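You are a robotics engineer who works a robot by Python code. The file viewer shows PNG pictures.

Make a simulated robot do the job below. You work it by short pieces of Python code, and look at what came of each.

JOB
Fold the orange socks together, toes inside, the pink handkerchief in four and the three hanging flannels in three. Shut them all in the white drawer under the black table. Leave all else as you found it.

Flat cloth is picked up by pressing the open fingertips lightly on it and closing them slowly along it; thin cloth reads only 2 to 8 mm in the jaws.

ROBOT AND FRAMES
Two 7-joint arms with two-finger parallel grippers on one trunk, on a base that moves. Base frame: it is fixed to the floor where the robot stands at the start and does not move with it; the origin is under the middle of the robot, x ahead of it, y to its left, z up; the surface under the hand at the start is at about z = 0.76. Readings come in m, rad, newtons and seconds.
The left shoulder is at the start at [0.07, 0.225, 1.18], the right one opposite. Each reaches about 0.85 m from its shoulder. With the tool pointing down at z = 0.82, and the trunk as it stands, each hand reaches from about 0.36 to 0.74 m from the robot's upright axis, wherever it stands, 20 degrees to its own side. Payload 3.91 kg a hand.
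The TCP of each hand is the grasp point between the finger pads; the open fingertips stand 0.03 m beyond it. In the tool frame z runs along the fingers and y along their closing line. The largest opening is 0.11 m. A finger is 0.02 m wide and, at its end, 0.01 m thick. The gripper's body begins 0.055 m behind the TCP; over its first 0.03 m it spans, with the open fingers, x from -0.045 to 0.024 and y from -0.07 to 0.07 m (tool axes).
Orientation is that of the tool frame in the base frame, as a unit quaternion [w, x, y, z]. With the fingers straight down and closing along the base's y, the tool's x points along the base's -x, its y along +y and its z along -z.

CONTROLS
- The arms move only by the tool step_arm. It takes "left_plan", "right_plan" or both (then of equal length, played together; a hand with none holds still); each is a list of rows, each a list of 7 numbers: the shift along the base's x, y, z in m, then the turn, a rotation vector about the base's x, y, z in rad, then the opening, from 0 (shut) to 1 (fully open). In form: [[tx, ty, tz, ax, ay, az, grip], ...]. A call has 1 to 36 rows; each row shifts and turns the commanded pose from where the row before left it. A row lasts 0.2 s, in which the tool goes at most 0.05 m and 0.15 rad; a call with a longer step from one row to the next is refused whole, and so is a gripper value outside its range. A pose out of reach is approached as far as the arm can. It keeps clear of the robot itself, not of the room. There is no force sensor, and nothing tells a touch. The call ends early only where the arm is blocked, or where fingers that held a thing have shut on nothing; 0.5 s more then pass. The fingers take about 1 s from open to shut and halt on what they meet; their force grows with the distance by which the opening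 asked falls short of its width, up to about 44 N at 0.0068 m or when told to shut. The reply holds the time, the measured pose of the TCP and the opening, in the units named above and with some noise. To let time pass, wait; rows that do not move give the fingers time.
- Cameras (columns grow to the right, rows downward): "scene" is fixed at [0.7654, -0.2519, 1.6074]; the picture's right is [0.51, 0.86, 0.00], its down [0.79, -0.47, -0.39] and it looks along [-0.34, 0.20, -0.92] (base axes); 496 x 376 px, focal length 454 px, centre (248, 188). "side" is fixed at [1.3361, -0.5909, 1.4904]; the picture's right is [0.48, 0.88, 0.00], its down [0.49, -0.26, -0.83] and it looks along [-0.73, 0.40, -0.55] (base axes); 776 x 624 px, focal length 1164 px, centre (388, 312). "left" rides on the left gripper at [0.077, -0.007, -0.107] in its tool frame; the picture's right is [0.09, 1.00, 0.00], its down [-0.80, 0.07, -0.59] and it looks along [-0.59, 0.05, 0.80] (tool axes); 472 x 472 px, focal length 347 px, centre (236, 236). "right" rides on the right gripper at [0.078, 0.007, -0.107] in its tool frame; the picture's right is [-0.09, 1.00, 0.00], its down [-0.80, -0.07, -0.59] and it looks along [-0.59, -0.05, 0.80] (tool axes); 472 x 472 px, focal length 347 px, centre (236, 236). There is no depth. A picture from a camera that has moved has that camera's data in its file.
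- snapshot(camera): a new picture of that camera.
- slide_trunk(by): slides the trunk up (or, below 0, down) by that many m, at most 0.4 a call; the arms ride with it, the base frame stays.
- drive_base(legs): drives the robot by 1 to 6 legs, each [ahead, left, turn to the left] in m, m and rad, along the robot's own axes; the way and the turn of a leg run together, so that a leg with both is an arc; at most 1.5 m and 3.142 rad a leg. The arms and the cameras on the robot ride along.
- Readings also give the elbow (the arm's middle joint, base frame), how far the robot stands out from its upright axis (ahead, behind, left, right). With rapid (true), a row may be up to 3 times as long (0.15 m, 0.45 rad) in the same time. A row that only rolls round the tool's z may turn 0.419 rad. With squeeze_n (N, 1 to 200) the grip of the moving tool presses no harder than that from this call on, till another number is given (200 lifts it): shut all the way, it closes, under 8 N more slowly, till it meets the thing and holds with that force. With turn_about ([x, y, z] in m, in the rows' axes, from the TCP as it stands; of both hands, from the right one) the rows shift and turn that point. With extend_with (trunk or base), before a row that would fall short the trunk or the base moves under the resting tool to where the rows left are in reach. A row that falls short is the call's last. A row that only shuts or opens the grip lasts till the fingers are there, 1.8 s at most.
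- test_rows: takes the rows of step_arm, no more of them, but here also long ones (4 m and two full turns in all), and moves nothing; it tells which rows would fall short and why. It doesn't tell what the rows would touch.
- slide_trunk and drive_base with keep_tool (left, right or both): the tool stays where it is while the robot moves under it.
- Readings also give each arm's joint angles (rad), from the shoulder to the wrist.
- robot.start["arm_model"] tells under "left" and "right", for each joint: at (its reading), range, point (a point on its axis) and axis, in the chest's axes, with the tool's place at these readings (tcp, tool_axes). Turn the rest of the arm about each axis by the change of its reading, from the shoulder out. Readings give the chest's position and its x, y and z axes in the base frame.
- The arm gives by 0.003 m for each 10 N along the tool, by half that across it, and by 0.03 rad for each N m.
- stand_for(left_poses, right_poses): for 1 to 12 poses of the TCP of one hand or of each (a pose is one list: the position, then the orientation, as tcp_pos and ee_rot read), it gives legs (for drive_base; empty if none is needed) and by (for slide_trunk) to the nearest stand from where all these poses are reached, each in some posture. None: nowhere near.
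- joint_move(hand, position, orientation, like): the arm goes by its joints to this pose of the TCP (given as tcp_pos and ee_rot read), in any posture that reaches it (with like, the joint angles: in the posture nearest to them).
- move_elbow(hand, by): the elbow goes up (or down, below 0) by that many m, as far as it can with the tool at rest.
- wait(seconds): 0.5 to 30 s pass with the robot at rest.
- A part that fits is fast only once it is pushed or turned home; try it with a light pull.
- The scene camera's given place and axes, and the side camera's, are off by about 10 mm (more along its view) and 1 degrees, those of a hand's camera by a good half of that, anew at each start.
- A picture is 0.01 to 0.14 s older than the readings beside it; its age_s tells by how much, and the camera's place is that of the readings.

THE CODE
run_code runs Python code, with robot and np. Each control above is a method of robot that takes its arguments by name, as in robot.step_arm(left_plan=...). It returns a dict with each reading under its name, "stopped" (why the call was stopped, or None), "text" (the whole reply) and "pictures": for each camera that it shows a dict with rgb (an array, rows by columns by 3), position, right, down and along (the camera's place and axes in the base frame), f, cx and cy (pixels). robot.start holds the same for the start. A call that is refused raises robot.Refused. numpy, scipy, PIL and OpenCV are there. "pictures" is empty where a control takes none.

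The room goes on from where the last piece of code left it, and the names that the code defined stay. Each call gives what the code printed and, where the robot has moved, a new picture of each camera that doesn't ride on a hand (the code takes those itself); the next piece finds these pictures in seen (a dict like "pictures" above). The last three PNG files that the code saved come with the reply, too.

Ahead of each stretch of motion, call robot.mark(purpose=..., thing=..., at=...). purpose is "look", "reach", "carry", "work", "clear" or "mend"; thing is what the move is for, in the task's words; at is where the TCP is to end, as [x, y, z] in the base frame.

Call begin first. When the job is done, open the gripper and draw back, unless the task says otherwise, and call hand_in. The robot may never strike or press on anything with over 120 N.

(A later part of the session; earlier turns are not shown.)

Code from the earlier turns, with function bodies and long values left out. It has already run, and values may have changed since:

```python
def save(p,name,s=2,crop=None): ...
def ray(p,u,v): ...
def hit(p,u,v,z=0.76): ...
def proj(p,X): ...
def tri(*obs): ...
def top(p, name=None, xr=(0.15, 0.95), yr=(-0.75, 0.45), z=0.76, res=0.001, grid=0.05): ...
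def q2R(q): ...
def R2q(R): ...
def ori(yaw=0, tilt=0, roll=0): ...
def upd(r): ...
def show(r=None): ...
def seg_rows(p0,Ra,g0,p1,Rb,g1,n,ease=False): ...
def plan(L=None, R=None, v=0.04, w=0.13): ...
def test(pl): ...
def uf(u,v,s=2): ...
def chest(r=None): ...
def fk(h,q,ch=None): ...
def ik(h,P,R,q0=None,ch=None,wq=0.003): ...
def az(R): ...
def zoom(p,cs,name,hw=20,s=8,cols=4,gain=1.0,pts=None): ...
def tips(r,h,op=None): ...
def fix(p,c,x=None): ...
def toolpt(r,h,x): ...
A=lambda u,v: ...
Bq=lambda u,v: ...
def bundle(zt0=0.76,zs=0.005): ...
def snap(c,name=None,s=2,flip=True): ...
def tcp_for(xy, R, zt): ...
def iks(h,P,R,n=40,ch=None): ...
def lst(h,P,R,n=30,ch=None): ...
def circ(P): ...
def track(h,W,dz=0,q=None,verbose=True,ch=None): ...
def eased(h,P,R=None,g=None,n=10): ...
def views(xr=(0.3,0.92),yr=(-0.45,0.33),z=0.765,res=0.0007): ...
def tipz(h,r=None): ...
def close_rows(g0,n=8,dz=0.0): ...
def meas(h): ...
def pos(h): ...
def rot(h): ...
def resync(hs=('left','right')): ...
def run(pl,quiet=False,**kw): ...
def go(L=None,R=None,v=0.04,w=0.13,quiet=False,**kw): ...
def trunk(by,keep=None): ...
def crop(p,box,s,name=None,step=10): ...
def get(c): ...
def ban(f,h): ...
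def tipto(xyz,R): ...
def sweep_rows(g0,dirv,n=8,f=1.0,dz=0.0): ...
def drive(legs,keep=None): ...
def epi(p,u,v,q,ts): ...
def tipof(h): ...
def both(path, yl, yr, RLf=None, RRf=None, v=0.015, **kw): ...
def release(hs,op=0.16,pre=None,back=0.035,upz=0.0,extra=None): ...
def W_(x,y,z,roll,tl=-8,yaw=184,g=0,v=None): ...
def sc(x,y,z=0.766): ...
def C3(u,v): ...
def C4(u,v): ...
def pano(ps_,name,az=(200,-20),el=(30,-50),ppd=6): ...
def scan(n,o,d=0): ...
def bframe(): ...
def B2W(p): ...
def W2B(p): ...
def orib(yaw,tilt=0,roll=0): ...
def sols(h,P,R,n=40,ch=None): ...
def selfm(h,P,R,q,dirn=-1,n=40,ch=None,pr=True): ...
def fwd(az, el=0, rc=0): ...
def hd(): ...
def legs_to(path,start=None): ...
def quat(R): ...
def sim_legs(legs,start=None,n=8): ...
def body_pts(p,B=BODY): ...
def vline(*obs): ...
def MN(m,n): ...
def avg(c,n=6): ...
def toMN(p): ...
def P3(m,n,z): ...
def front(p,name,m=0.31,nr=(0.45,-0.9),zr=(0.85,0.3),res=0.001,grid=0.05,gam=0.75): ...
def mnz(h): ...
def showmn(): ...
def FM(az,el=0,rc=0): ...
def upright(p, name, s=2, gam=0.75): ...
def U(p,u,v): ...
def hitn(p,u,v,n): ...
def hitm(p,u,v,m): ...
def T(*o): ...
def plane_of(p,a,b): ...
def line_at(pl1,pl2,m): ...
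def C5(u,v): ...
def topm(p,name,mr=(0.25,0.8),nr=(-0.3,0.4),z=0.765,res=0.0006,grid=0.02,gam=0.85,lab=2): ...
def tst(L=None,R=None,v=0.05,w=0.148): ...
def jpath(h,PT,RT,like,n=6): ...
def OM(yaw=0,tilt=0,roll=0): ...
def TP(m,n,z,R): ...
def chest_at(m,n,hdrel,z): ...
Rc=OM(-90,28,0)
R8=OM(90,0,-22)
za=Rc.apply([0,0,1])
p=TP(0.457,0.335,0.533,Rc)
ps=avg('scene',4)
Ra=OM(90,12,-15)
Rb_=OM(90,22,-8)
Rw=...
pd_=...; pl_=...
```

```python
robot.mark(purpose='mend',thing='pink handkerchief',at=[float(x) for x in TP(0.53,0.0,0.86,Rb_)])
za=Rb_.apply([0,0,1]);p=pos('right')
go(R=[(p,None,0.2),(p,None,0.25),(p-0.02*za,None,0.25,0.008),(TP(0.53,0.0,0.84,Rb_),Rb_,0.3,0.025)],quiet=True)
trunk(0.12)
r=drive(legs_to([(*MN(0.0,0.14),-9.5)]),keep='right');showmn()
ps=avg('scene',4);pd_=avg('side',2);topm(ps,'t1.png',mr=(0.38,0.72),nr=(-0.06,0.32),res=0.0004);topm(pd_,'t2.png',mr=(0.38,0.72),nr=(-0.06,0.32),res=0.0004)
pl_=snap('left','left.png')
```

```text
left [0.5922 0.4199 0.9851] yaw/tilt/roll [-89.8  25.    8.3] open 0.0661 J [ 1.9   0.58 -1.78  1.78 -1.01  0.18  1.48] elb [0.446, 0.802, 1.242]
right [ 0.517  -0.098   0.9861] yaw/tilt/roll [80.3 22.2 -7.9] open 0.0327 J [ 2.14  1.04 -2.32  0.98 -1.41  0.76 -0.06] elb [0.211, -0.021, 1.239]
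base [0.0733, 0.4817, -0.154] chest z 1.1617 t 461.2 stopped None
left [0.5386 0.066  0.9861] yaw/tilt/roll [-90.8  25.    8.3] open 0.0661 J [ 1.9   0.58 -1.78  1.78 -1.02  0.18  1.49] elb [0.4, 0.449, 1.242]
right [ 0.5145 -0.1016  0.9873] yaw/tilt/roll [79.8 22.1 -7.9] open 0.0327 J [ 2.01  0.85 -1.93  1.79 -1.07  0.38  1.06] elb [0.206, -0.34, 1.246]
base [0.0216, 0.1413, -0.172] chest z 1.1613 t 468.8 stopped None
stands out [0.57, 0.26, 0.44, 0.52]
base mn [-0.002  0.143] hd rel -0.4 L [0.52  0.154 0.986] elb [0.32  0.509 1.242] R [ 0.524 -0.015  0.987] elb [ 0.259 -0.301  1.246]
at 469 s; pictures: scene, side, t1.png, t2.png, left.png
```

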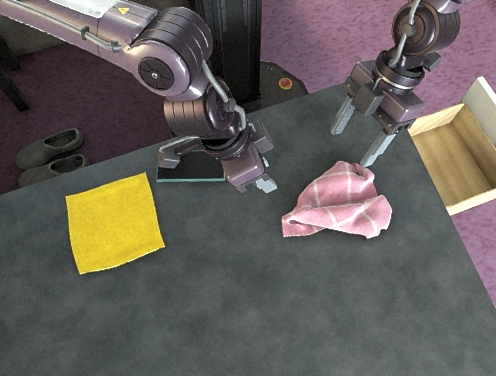

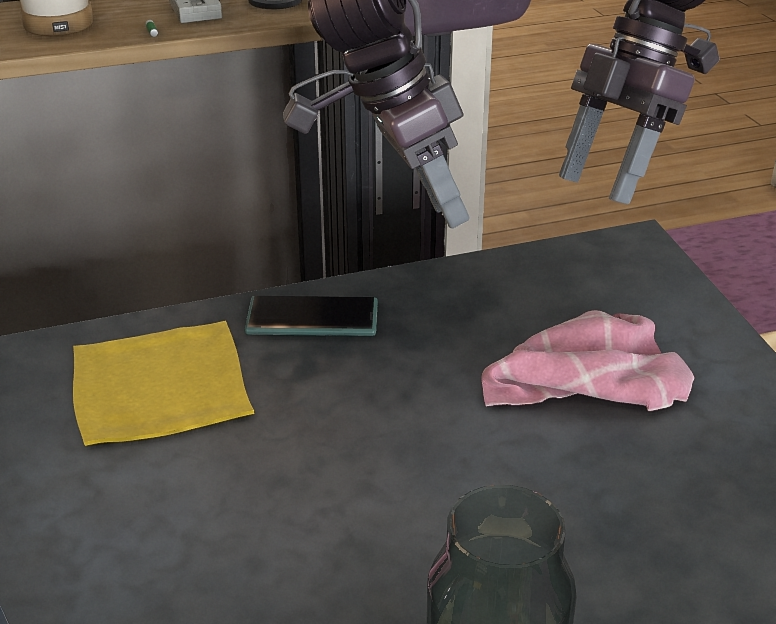

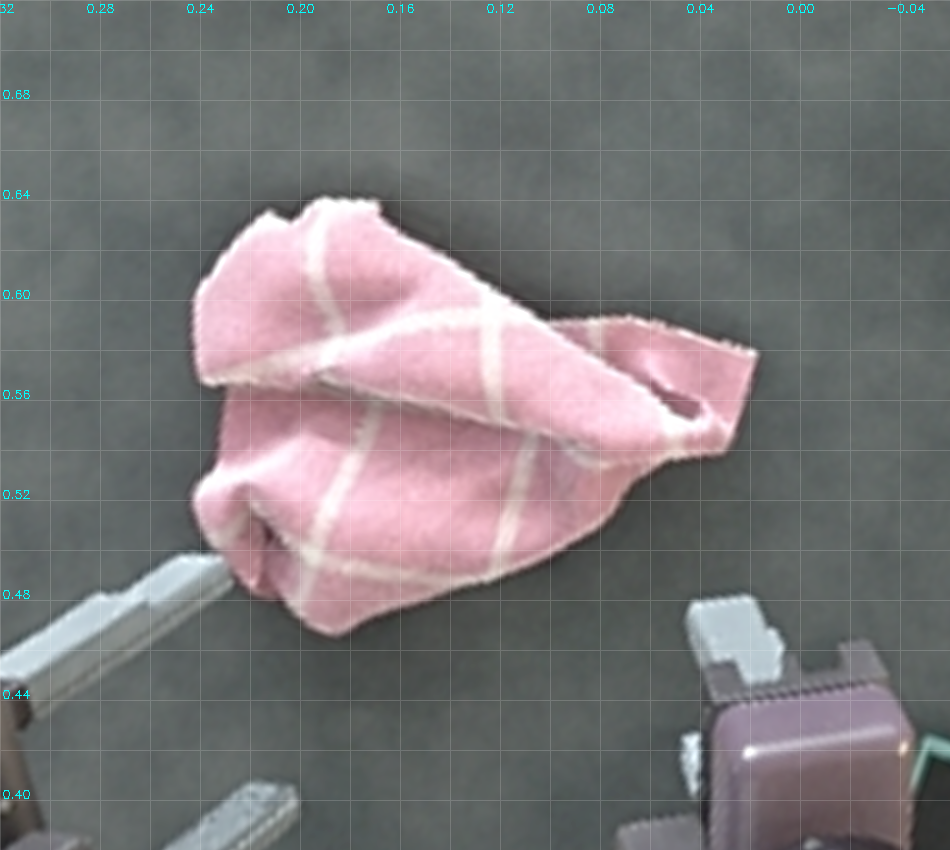

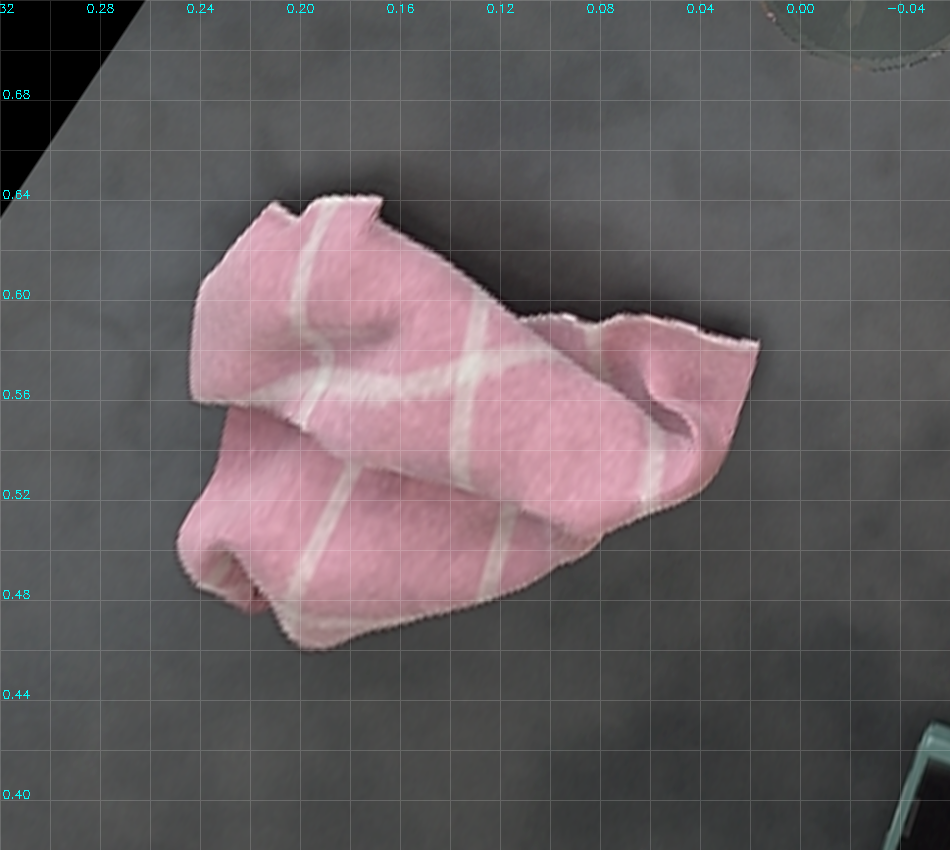

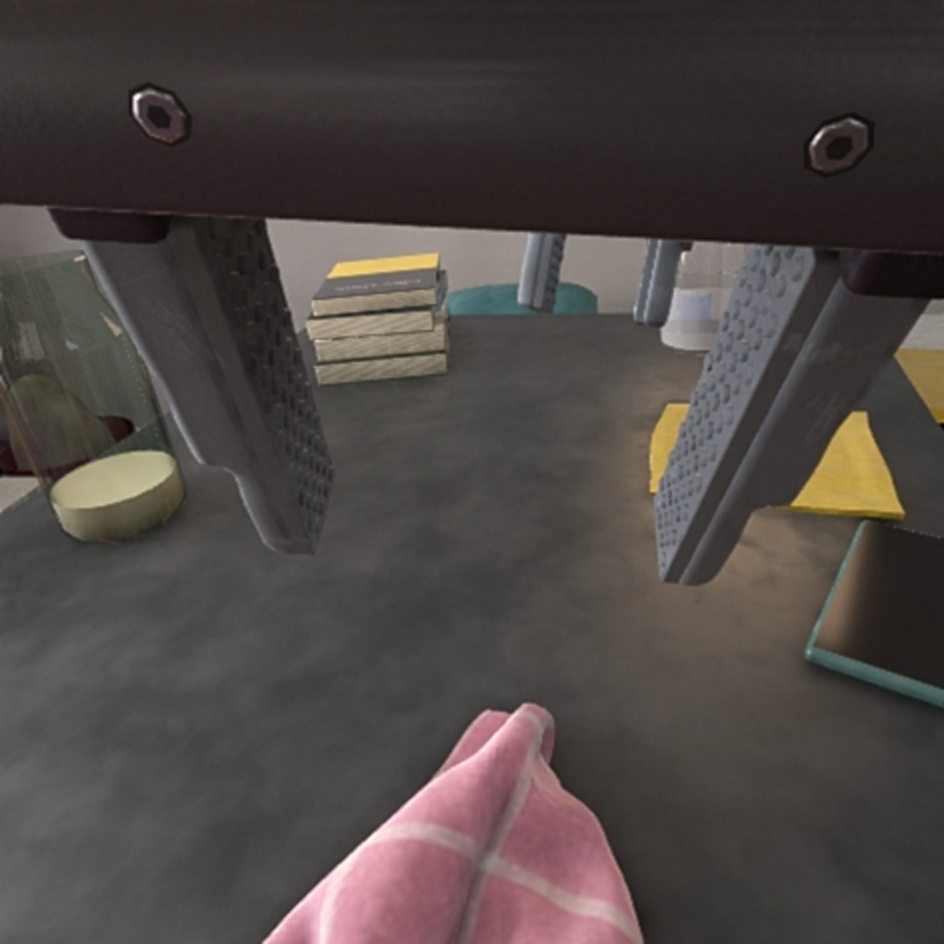

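```python
Ra=OM(-165,-10,0)
Lw=[(TP(0.57,0.22,0.91,OM(-125,8,8)),OM(-125,8,8),0.45),(TP(0.62,0.235,0.83,Ra),Ra,0.4)]
if tst(L=Lw):
    robot.mark(purpose='mend',thing='pink handkerchief',at=[float(x) for x in Lw[-1][0]])
    go(L=Lw,v=0.04,w=0.14);pl_=avg('left',3);upright(pl_,'left.png');topm(pl_,'t1.png',mr=(0.44,0.68),nr=(0.08,0.32),res=0.00025,grid=0.01)
    pd_=avg('side',3);crop(pd_,(570,290,720,430),7,'c.png',20)
```

```text
12 every row is in reach
left lag mm [-0.1 -0.7 -0.5] tipz 0.8277
left [0.645  0.1282 0.859 ] yaw/tilt/roll [-1.745e+02 -1.000e+01 -1.000e-01] open 0.0429 J [ 1.83  0.18 -2.21  1.21 -1.05  0.27 -0.23] elb [0.422, 0.333, 1.227]
right [ 0.5144 -0.1021  0.9873] yaw/tilt/roll [79.8 22.1 -7.9] open 0.0327 J [ 2.01  0.86 -1.93  1.79 -1.08  0.37  1.06] elb [0.206, -0.34, 1.246]
base [0.0215, 0.1414, -0.172] chest z 1.1613 t 472.7 stopped None
at 473 s; pictures: scene, side, left.png, t1.png, c.png
```

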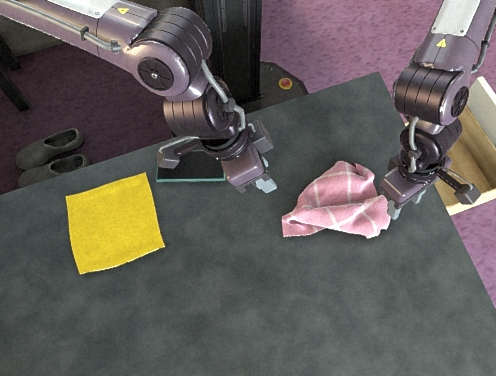

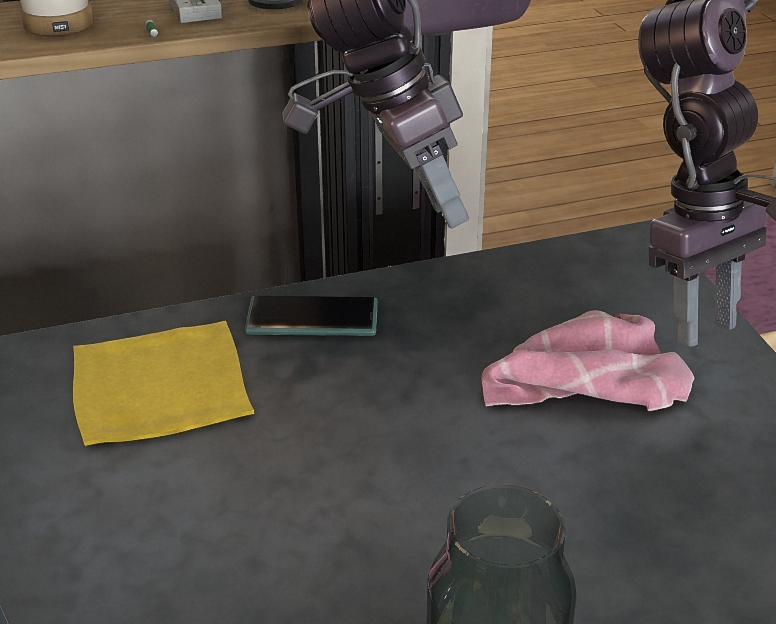

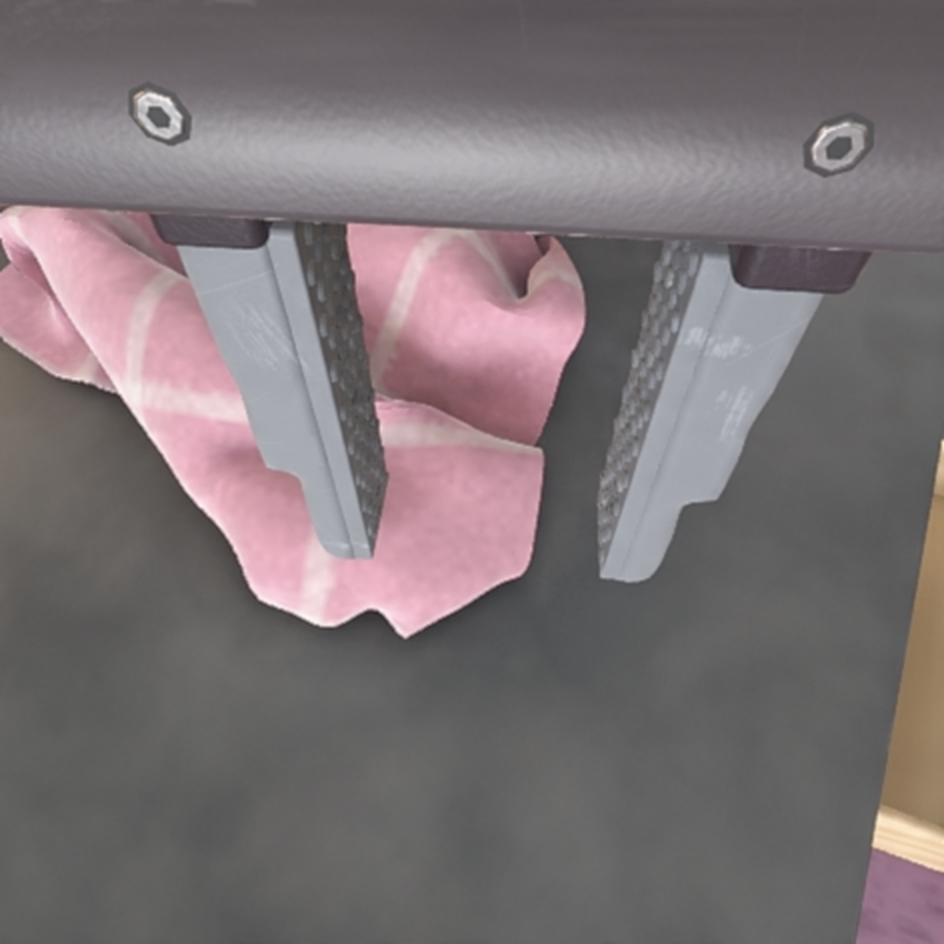

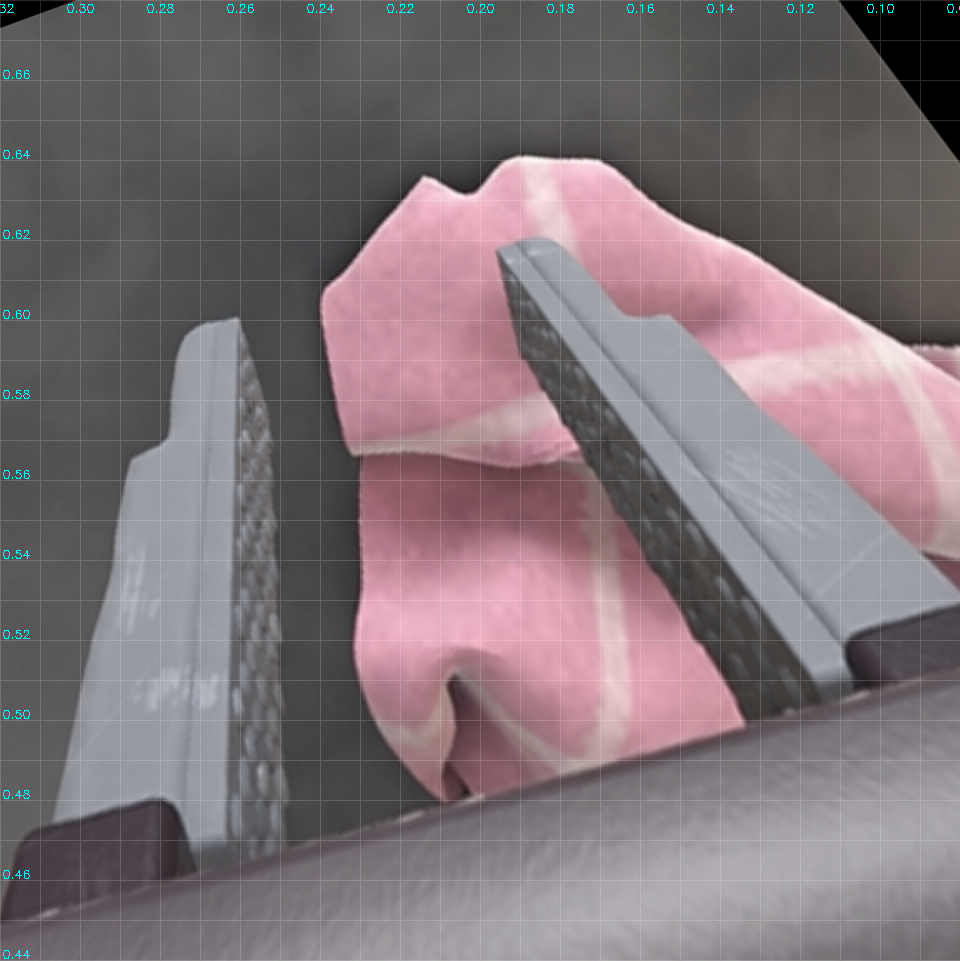

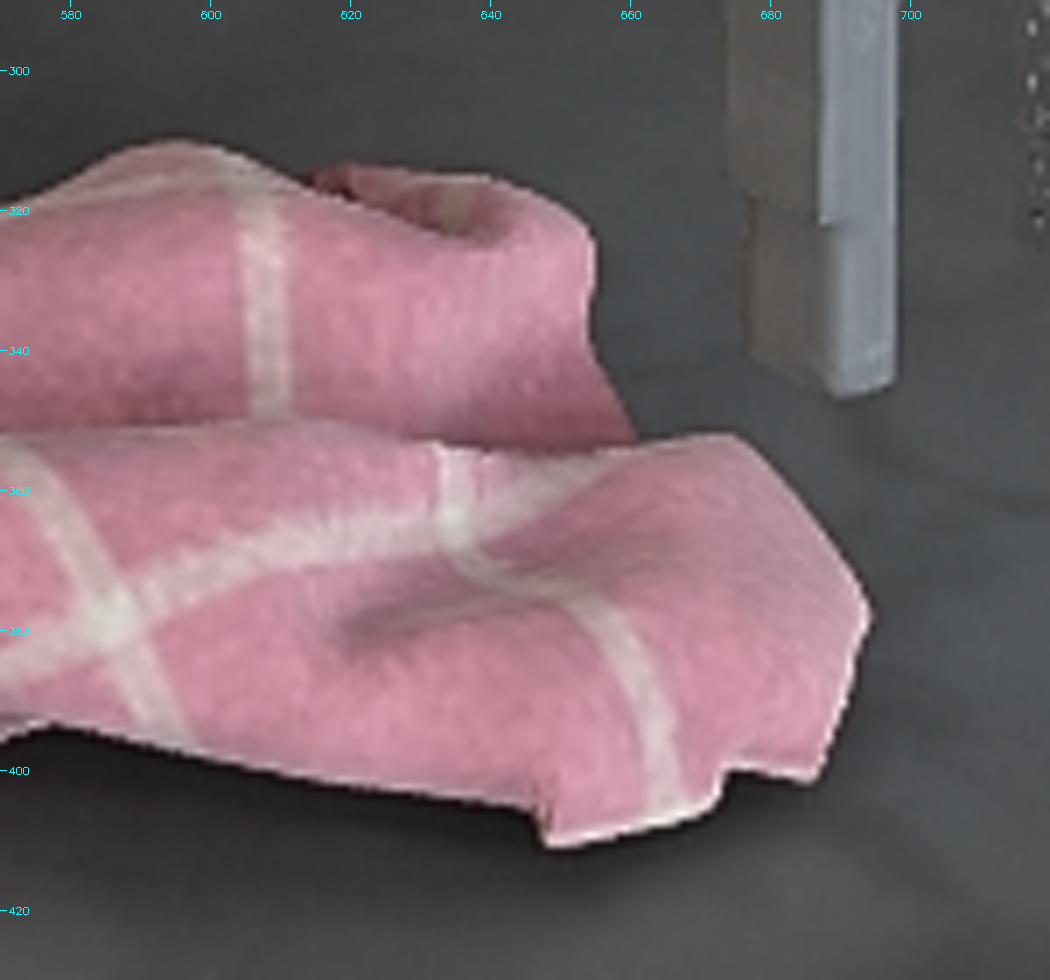

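```python
Rp=OM(-42,4,-3);c=(0.6136,0.2189)
Lw=[(TP(0.615,0.222,0.80,Rp),Rp,0.32),(TP(*c,0.768,Rp),Rp,0.32,0.015),(TP(*c,0.7595,Rp),Rp,0.32,0.004)]
if tst(L=Lw):
    robot.mark(purpose='mend',thing='pink handkerchief',at=[float(x) for x in Lw[-1][0]])
    go(L=Lw,w=0.149)
    dv=-Rp.apply([0,1,0]);dv[2]=0;print(dv, toMN(dv))
    run({'left_plan':sweep_rows(0.32,dv,n=8,f=0.4)})
    go(L=[(pos('left')+[0,0,0.015],None,0,0.008),(TP(0.60,0.215,0.84,Rp),Rp,0,0.025)])
    pl_=snap('left','left.png');pd_=avg('side',2);crop(pd_,(440,200,776,480),3,'c.png',20)
```

```text
21 every row is in reach
left lag mm [ 0.3 -0.4  1.9] tipz 0.7593
left [0.6415 0.1168 0.7913] yaw/tilt/roll [-51.6   4.   -2.9] open 0.0342 J [ 1.47  0.16 -1.8   0.82 -1.25  0.15  1.53] elb [0.426, 0.324, 1.126]
right [ 0.5136 -0.102   0.9879] yaw/tilt/roll [79.8 22.1 -8. ] open 0.0327 J [ 2.01  0.86 -1.93  1.79 -1.08  0.37  1.06] elb [0.206, -0.34, 1.246]
base [0.0215, 0.1414, -0.172] chest z 1.1613 t 477.2 stopped None
[-0.78380828 -0.61880438  0.        ] [-0.671 -0.74   0.   ]
left lag mm [1.5 0.  1.9] tipz 0.7601
left [0.6372 0.1129 0.7913] yaw/tilt/roll [-51.4   3.9  -3.1] open 0.0023 J [ 1.48  0.16 -1.84  0.85 -1.23  0.17  1.57] elb [0.427, 0.325, 1.131]
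right [ 0.5143 -0.102   0.9875] yaw/tilt/roll [79.8 22.1 -7.9] open 0.0327 J [ 2.01  0.86 -1.93  1.79 -1.07  0.37  1.06] elb [0.206, -0.34, 1.246]
base [0.0216, 0.1414, -0.172] chest z 1.1618 t 480.6 stopped None
left lag mm [ 0.2  0.1 -0.8] tipz 0.8379
left [0.6274 0.1157 0.8691] yaw/tilt/roll [-51.4   4.   -3. ] open 0.0023 J [ 1.68  0.24 -1.88  1.07 -1.28  0.27  1.7 ] elb [0.428, 0.349, 1.186]
right [ 0.5143 -0.1021  0.9874] yaw/tilt/roll [79.8 22.1 -7.9] open 0.0327 J [ 2.02  0.86 -1.93  1.79 -1.08  0.38  1.06] elb [0.206, -0.34, 1.245]
base [0.0215, 0.1414, -0.172] chest z 1.1606 t 482.1 stopped None
at 482 s; pictures: scene, side, left.png, c.png
```

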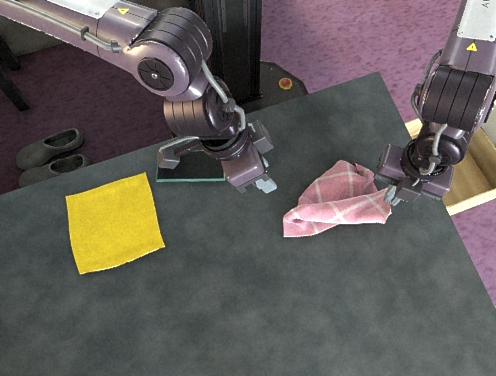

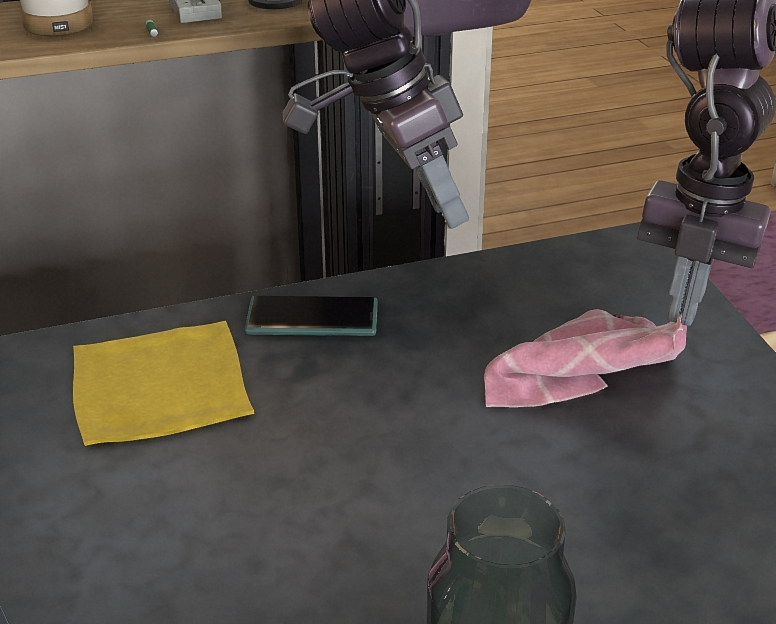

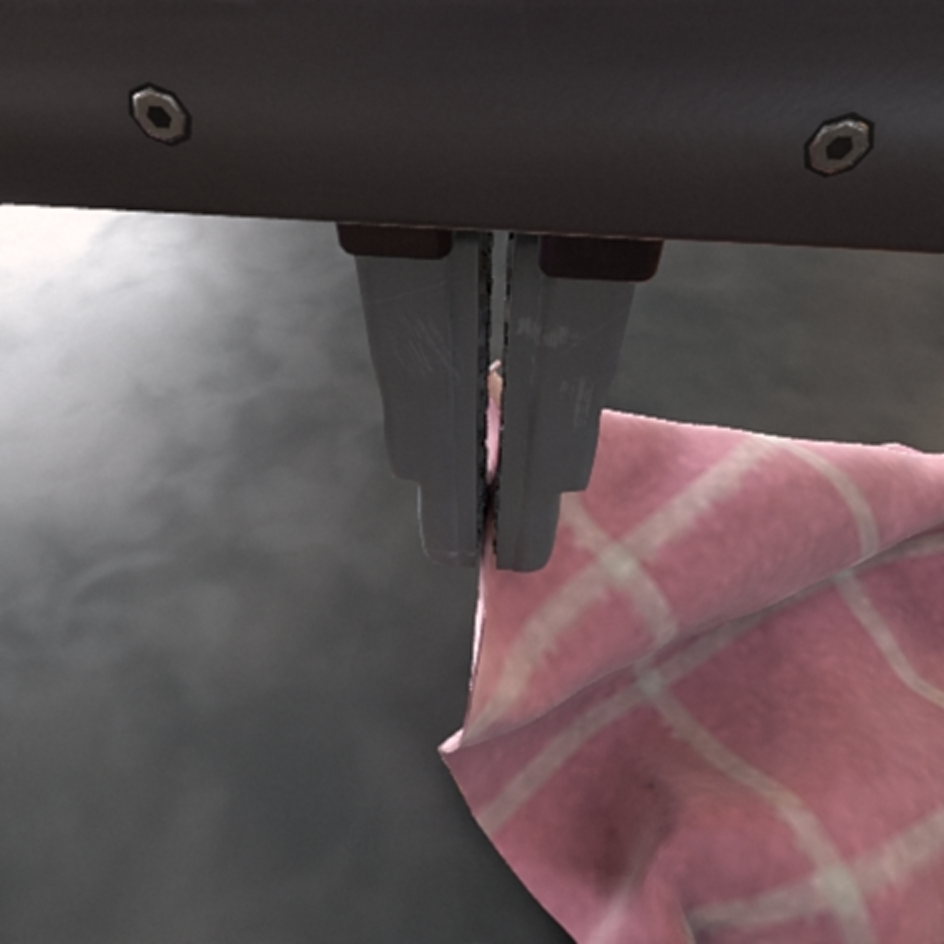

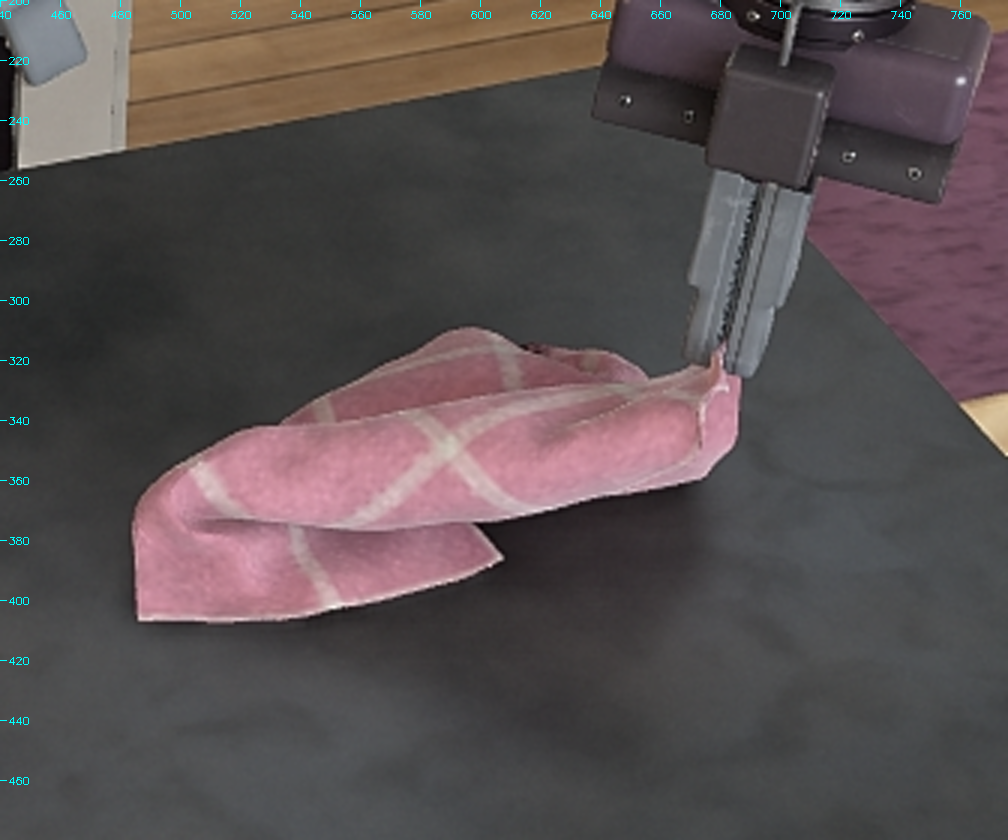

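```python
print(toMN(hit(pd_,440+503/3,200+558/3,0.762)))
Rl=OM(-60,15,0);Rq=OM(135,-4,-3)
Lw=[(TP(0.525,0.245,0.855,Rl),Rl,0,0.02)]
Rw=[(TP(0.585,0.125,0.83,Rq),Rq,0.32,0.03)]
if tst(L=Lw,R=Rw):
    robot.mark(purpose='mend',thing='pink handkerchief',at=[float(x) for x in Rw[-1][0]])
    go(L=Lw,R=Rw,w=0.12)
    pr=avg('right',3);upright(pr,'right.png');topm(pr,'t1.png',mr=(0.48,0.68),nr=(0.02,0.24),z=0.762,res=0.00025,grid=0.01)
    pd_=avg('side',2);crop(pd_,(440,200,776,480),3,'c.png',20)
```

```text
[0.588 0.15  0.762]
7 every row is in reach
left lag mm [ 0.2  0.2 -0.5] tipz 0.8519
right lag mm [0.3 1.1 0.1] tipz 0.8279
left [0.5557 0.1625 0.8835] yaw/tilt/roll [-69.2  15.   -0.3] open 0.0023 J [ 1.7   0.69 -1.81  1.72 -1.13  0.08  1.58] elb [0.398, 0.478, 1.189]
right [0.5954 0.0286 0.86  ] yaw/tilt/roll [125.5  -3.9  -3.2] open 0.0357 J [ 1.83 -0.02 -2.21  1.14 -1.04  0.41  0.43] elb [0.343, -0.124, 1.228]
base [0.0215, 0.1414, -0.172] chest z 1.1613 t 484.9 stopped None
at 485 s; pictures: scene, side, right.png, t1.png, c.png
```

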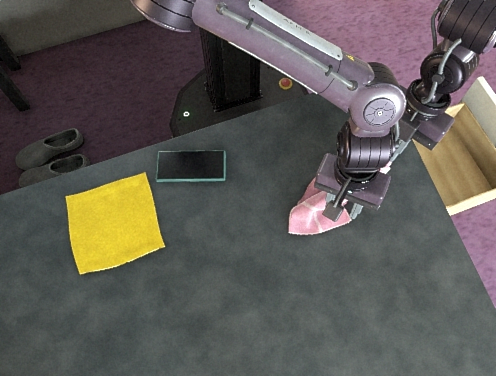

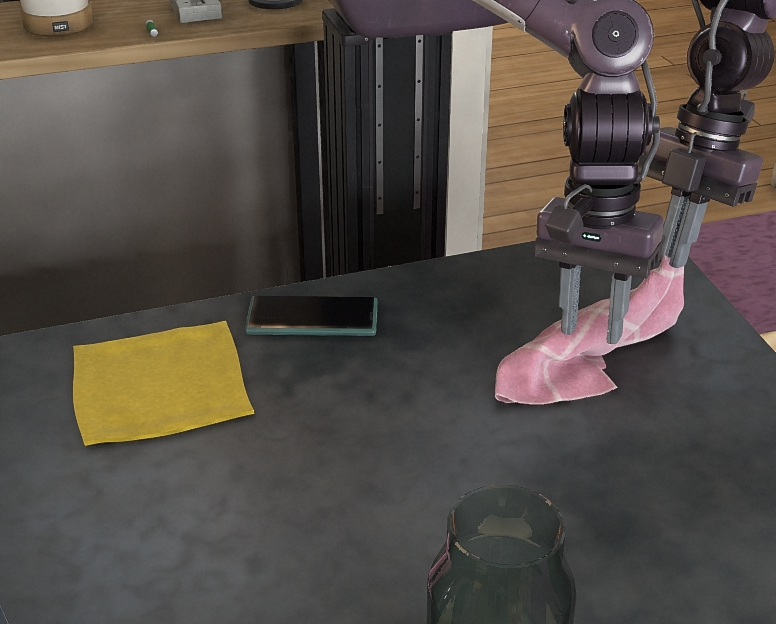

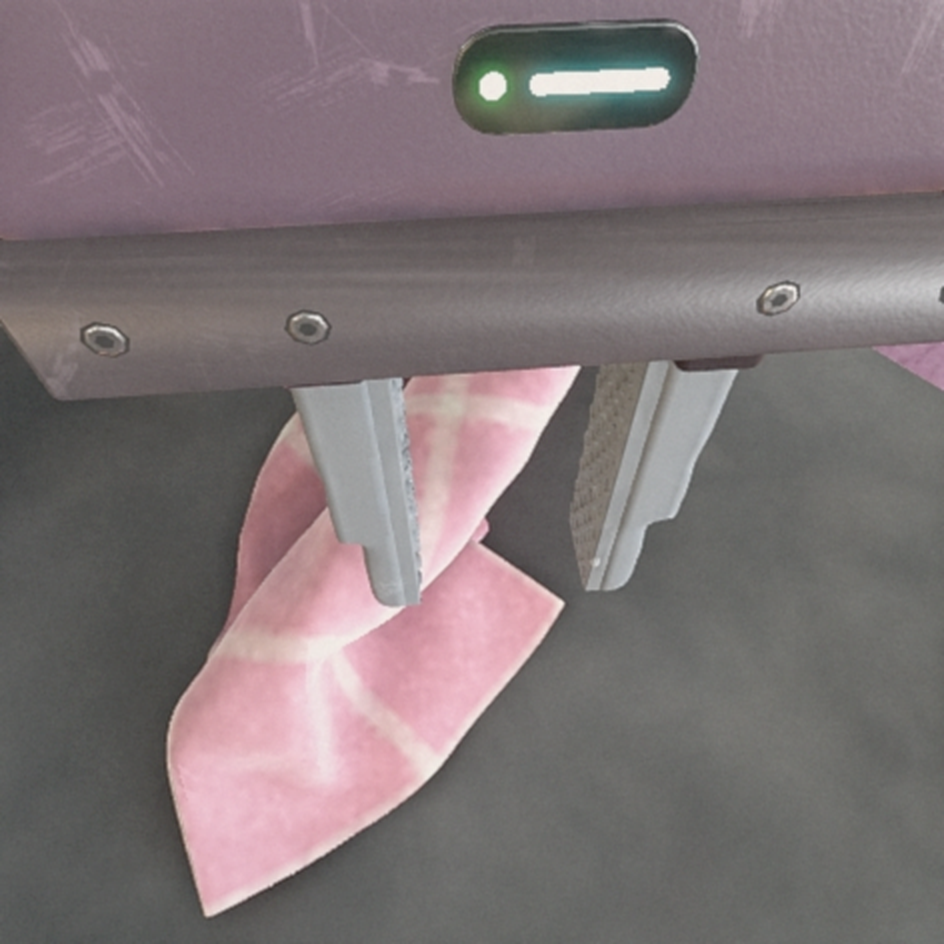

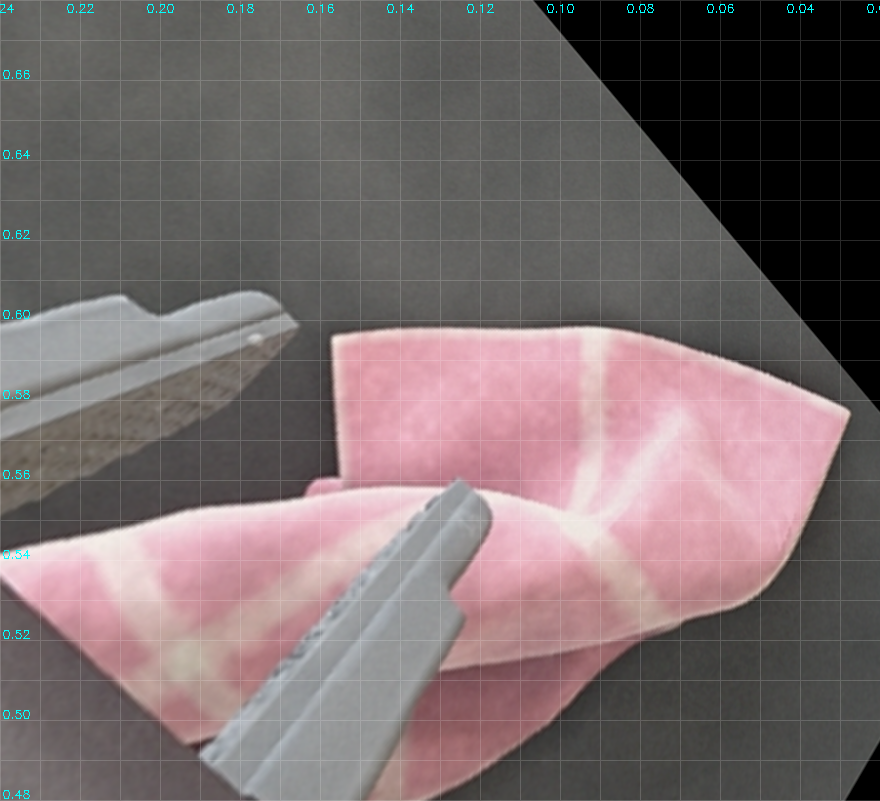

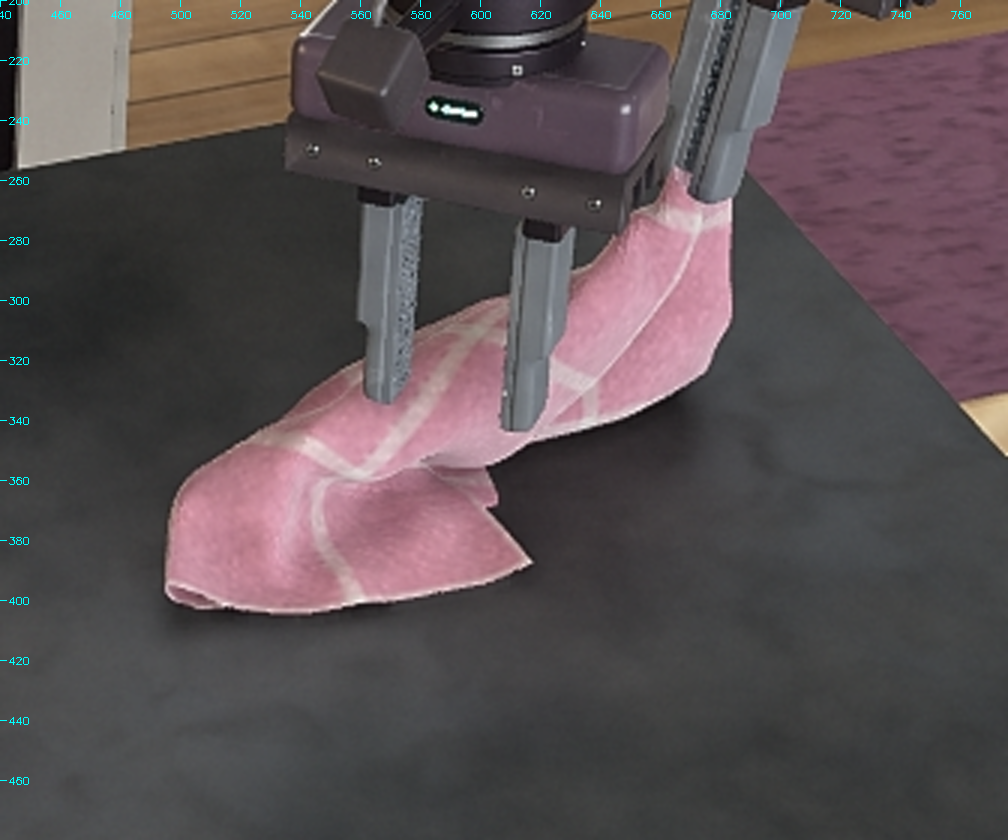

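```python
Rq=OM(168,-3,2.5)
ya=Rq.apply([0,1,0]);print(toMN(ya))
c=(0.584,0.1475)
Rw=[(TP(*c,0.79,Rq),Rq,0.32,0.03),(TP(*c,0.767,Rq),Rq,0.32,0.012),(TP(*c,0.7592,Rq),Rq,0.32,0.004)]
if tst(R=Rw):
    robot.mark(purpose='mend',thing='pink handkerchief',at=[float(x) for x in Rw[-1][0]])
    go(R=Rw,w=0.149)
    dv=ya.copy();dv[2]=0
    run({'right_plan':sweep_rows(0.32,dv,n=8,f=0.7)})
    pr=snap('right','r0.png')
    go(R=[(pos('right')+[0,0,0.012],None,0,0.006),(TP(0.585,0.125,0.81,Rq),Rq,0,0.02)])
    pr=snap('right','right.png');pd_=avg('side',2);crop(pd_,(440,200,776,480),3,'c.png',20)
```

```text
[-0.21  -0.977  0.044]
8 every row is in reach
right lag mm [0.8 0.9 3. ] tipz 0.7606
left [0.5549 0.1628 0.8841] yaw/tilt/roll [-69.1  15.2  -0.3] open 0.0023 J [ 1.72  0.68 -1.85  1.72 -1.11  0.09  1.59] elb [0.398, 0.477, 1.195]
right [0.6002 0.0518 0.7921] yaw/tilt/roll [158.7  -3.1   2.1] open 0.0357 J [ 1.59 -0.19 -2.19  0.79 -1.13  0.37 -0.3 ] elb [0.351, -0.075, 1.158]
base [0.0215, 0.1414, -0.172] chest z 1.164 t 486.7 stopped None
right lag mm [1.3 2.6 2.9] tipz 0.7611
left [0.5555 0.163  0.8835] yaw/tilt/roll [-69.2  15.   -0.3] open 0.0023 J [ 1.72  0.68 -1.85  1.72 -1.11  0.09  1.59] elb [0.398, 0.477, 1.195]
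right [0.5961 0.042  0.792 ] yaw/tilt/roll [158.8  -2.9   2.3] open 0.0019 J [ 1.6  -0.14 -2.17  0.86 -1.13  0.35 -0.29] elb [0.352, -0.089, 1.162]
base [0.0216, 0.1414, -0.172] chest z 1.1638 t 489.5 stopped None
right lag mm [ 0.4 -0.7 -0.5] tipz 0.8085
left [0.5557 0.1628 0.8834] yaw/tilt/roll [-69.2  15.   -0.3] open 0.0023 J [ 1.72  0.68 -1.85  1.72 -1.11  0.09  1.59] elb [0.398, 0.477, 1.195]
right [0.597  0.0278 0.8394] yaw/tilt/roll [158.8  -2.9   2.3] open 0.0015 J [ 1.7  -0.07 -2.12  0.96 -1.19  0.36 -0.3 ] elb [0.351, -0.109, 1.194]
base [0.0215, 0.1414, -0.172] chest z 1.1638 t 491.5 stopped None
at 492 s; pictures: scene, side, r0.png, right.png, c.png
```

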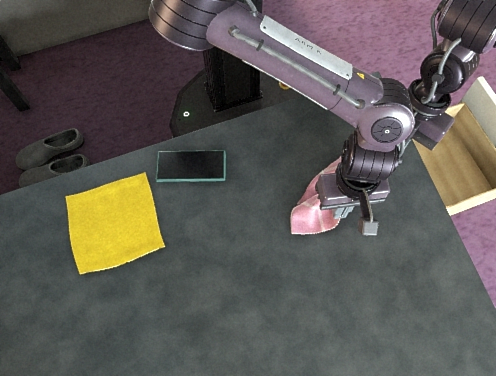

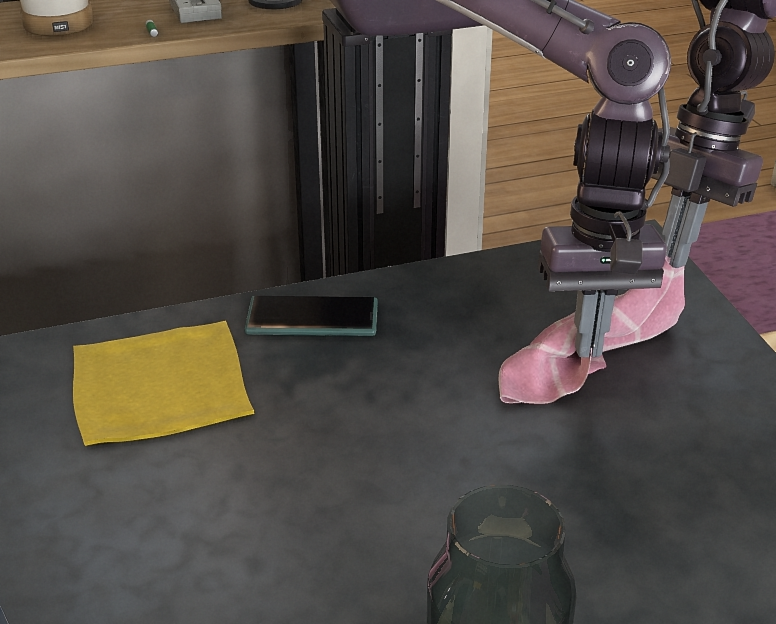

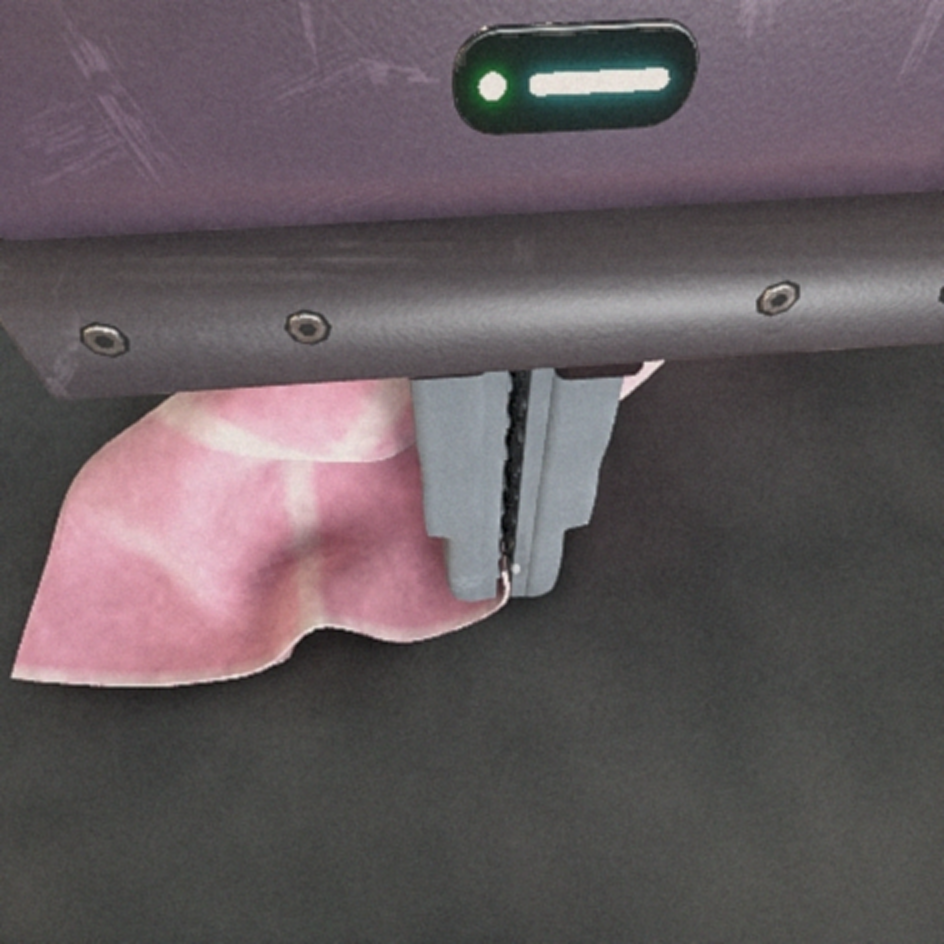

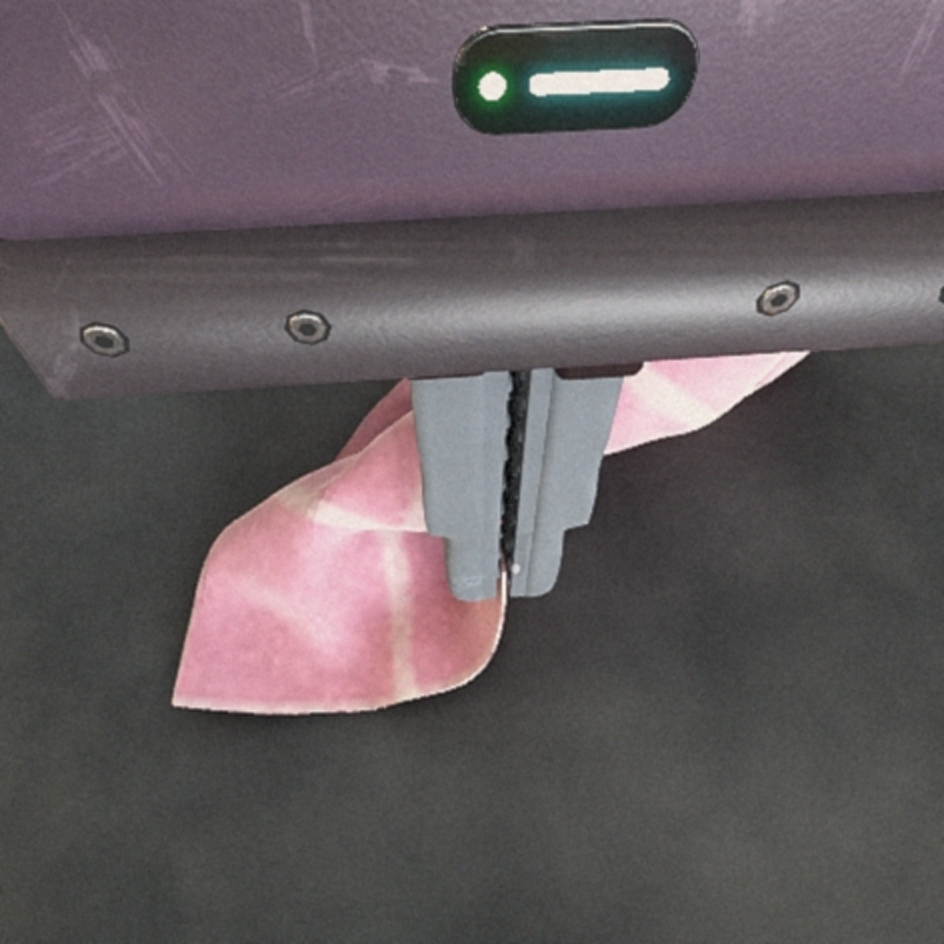

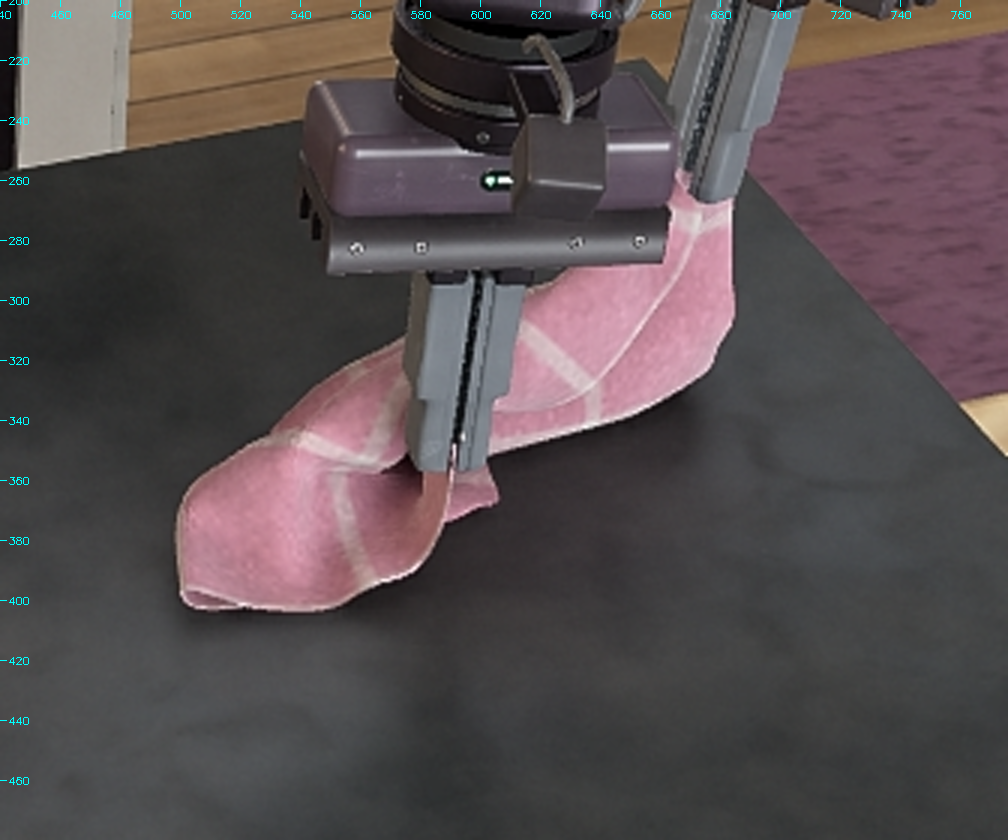

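```python
RLs=lambda lean,yaw=0: OM(-90+yaw,0,lean)
RRs=lambda lean,yaw=0: OM(90+yaw,0,-lean)
Lw=[(TP(0.52,0.262,0.90,OM(-75,8,5)),OM(-75,8,5),0,0.015),(TP(0.50,0.272,0.98,RLs(12)),RLs(12),0,0.02),(TP(0.49,0.275,1.065,RLs(22)),RLs(22),0,0.025)]
Rw=[(TP(0.555,0.10,0.885,OM(128,0,-3)),OM(128,0,-3),0,0.015),(TP(0.505,0.08,0.98,RRs(12)),RRs(12),0,0.02),(TP(0.49,0.072,1.065,RRs(22)),RRs(22),0,0.025)]
if tst(L=Lw,R=Rw):
    robot.mark(purpose='mend',thing='pink handkerchief',at=[float(x) for x in Lw[-1][0]])
    go(L=Lw,R=Rw,w=0.12)
    pr=snap('right','right.png');pl_=snap('left','left.png');pd_=avg('side',2);crop(pd_,(440,60,776,420),3,'c.png',20)
```

```text
16 every row is in reach
left lag mm [-0.8  0.6  0.1] tipz 1.0609
right lag mm [-1.2 -0.1  0.3] tipz 1.0612
left [0.5168 0.1928 1.0929] yaw/tilt/roll [-99.2  -0.   21.8] open 0.0023 J [ 2.5   0.63 -2.04  2.03 -1.26  0.33  1.36] elb [0.312, 0.479, 1.36]
right [ 0.4829 -0.0081  1.0931] yaw/tilt/roll [ 80.6  -0.1 -22. ] open 0.0015 J [ 2.45  0.41 -1.96  1.93 -1.24  0.35  1.48] elb [0.218, -0.229, 1.374]
base [0.0216, 0.1414, -0.172] chest z 1.161 t 495.9 stopped None
at 497 s; pictures: scene, side, right.png, left.png, c.png
```

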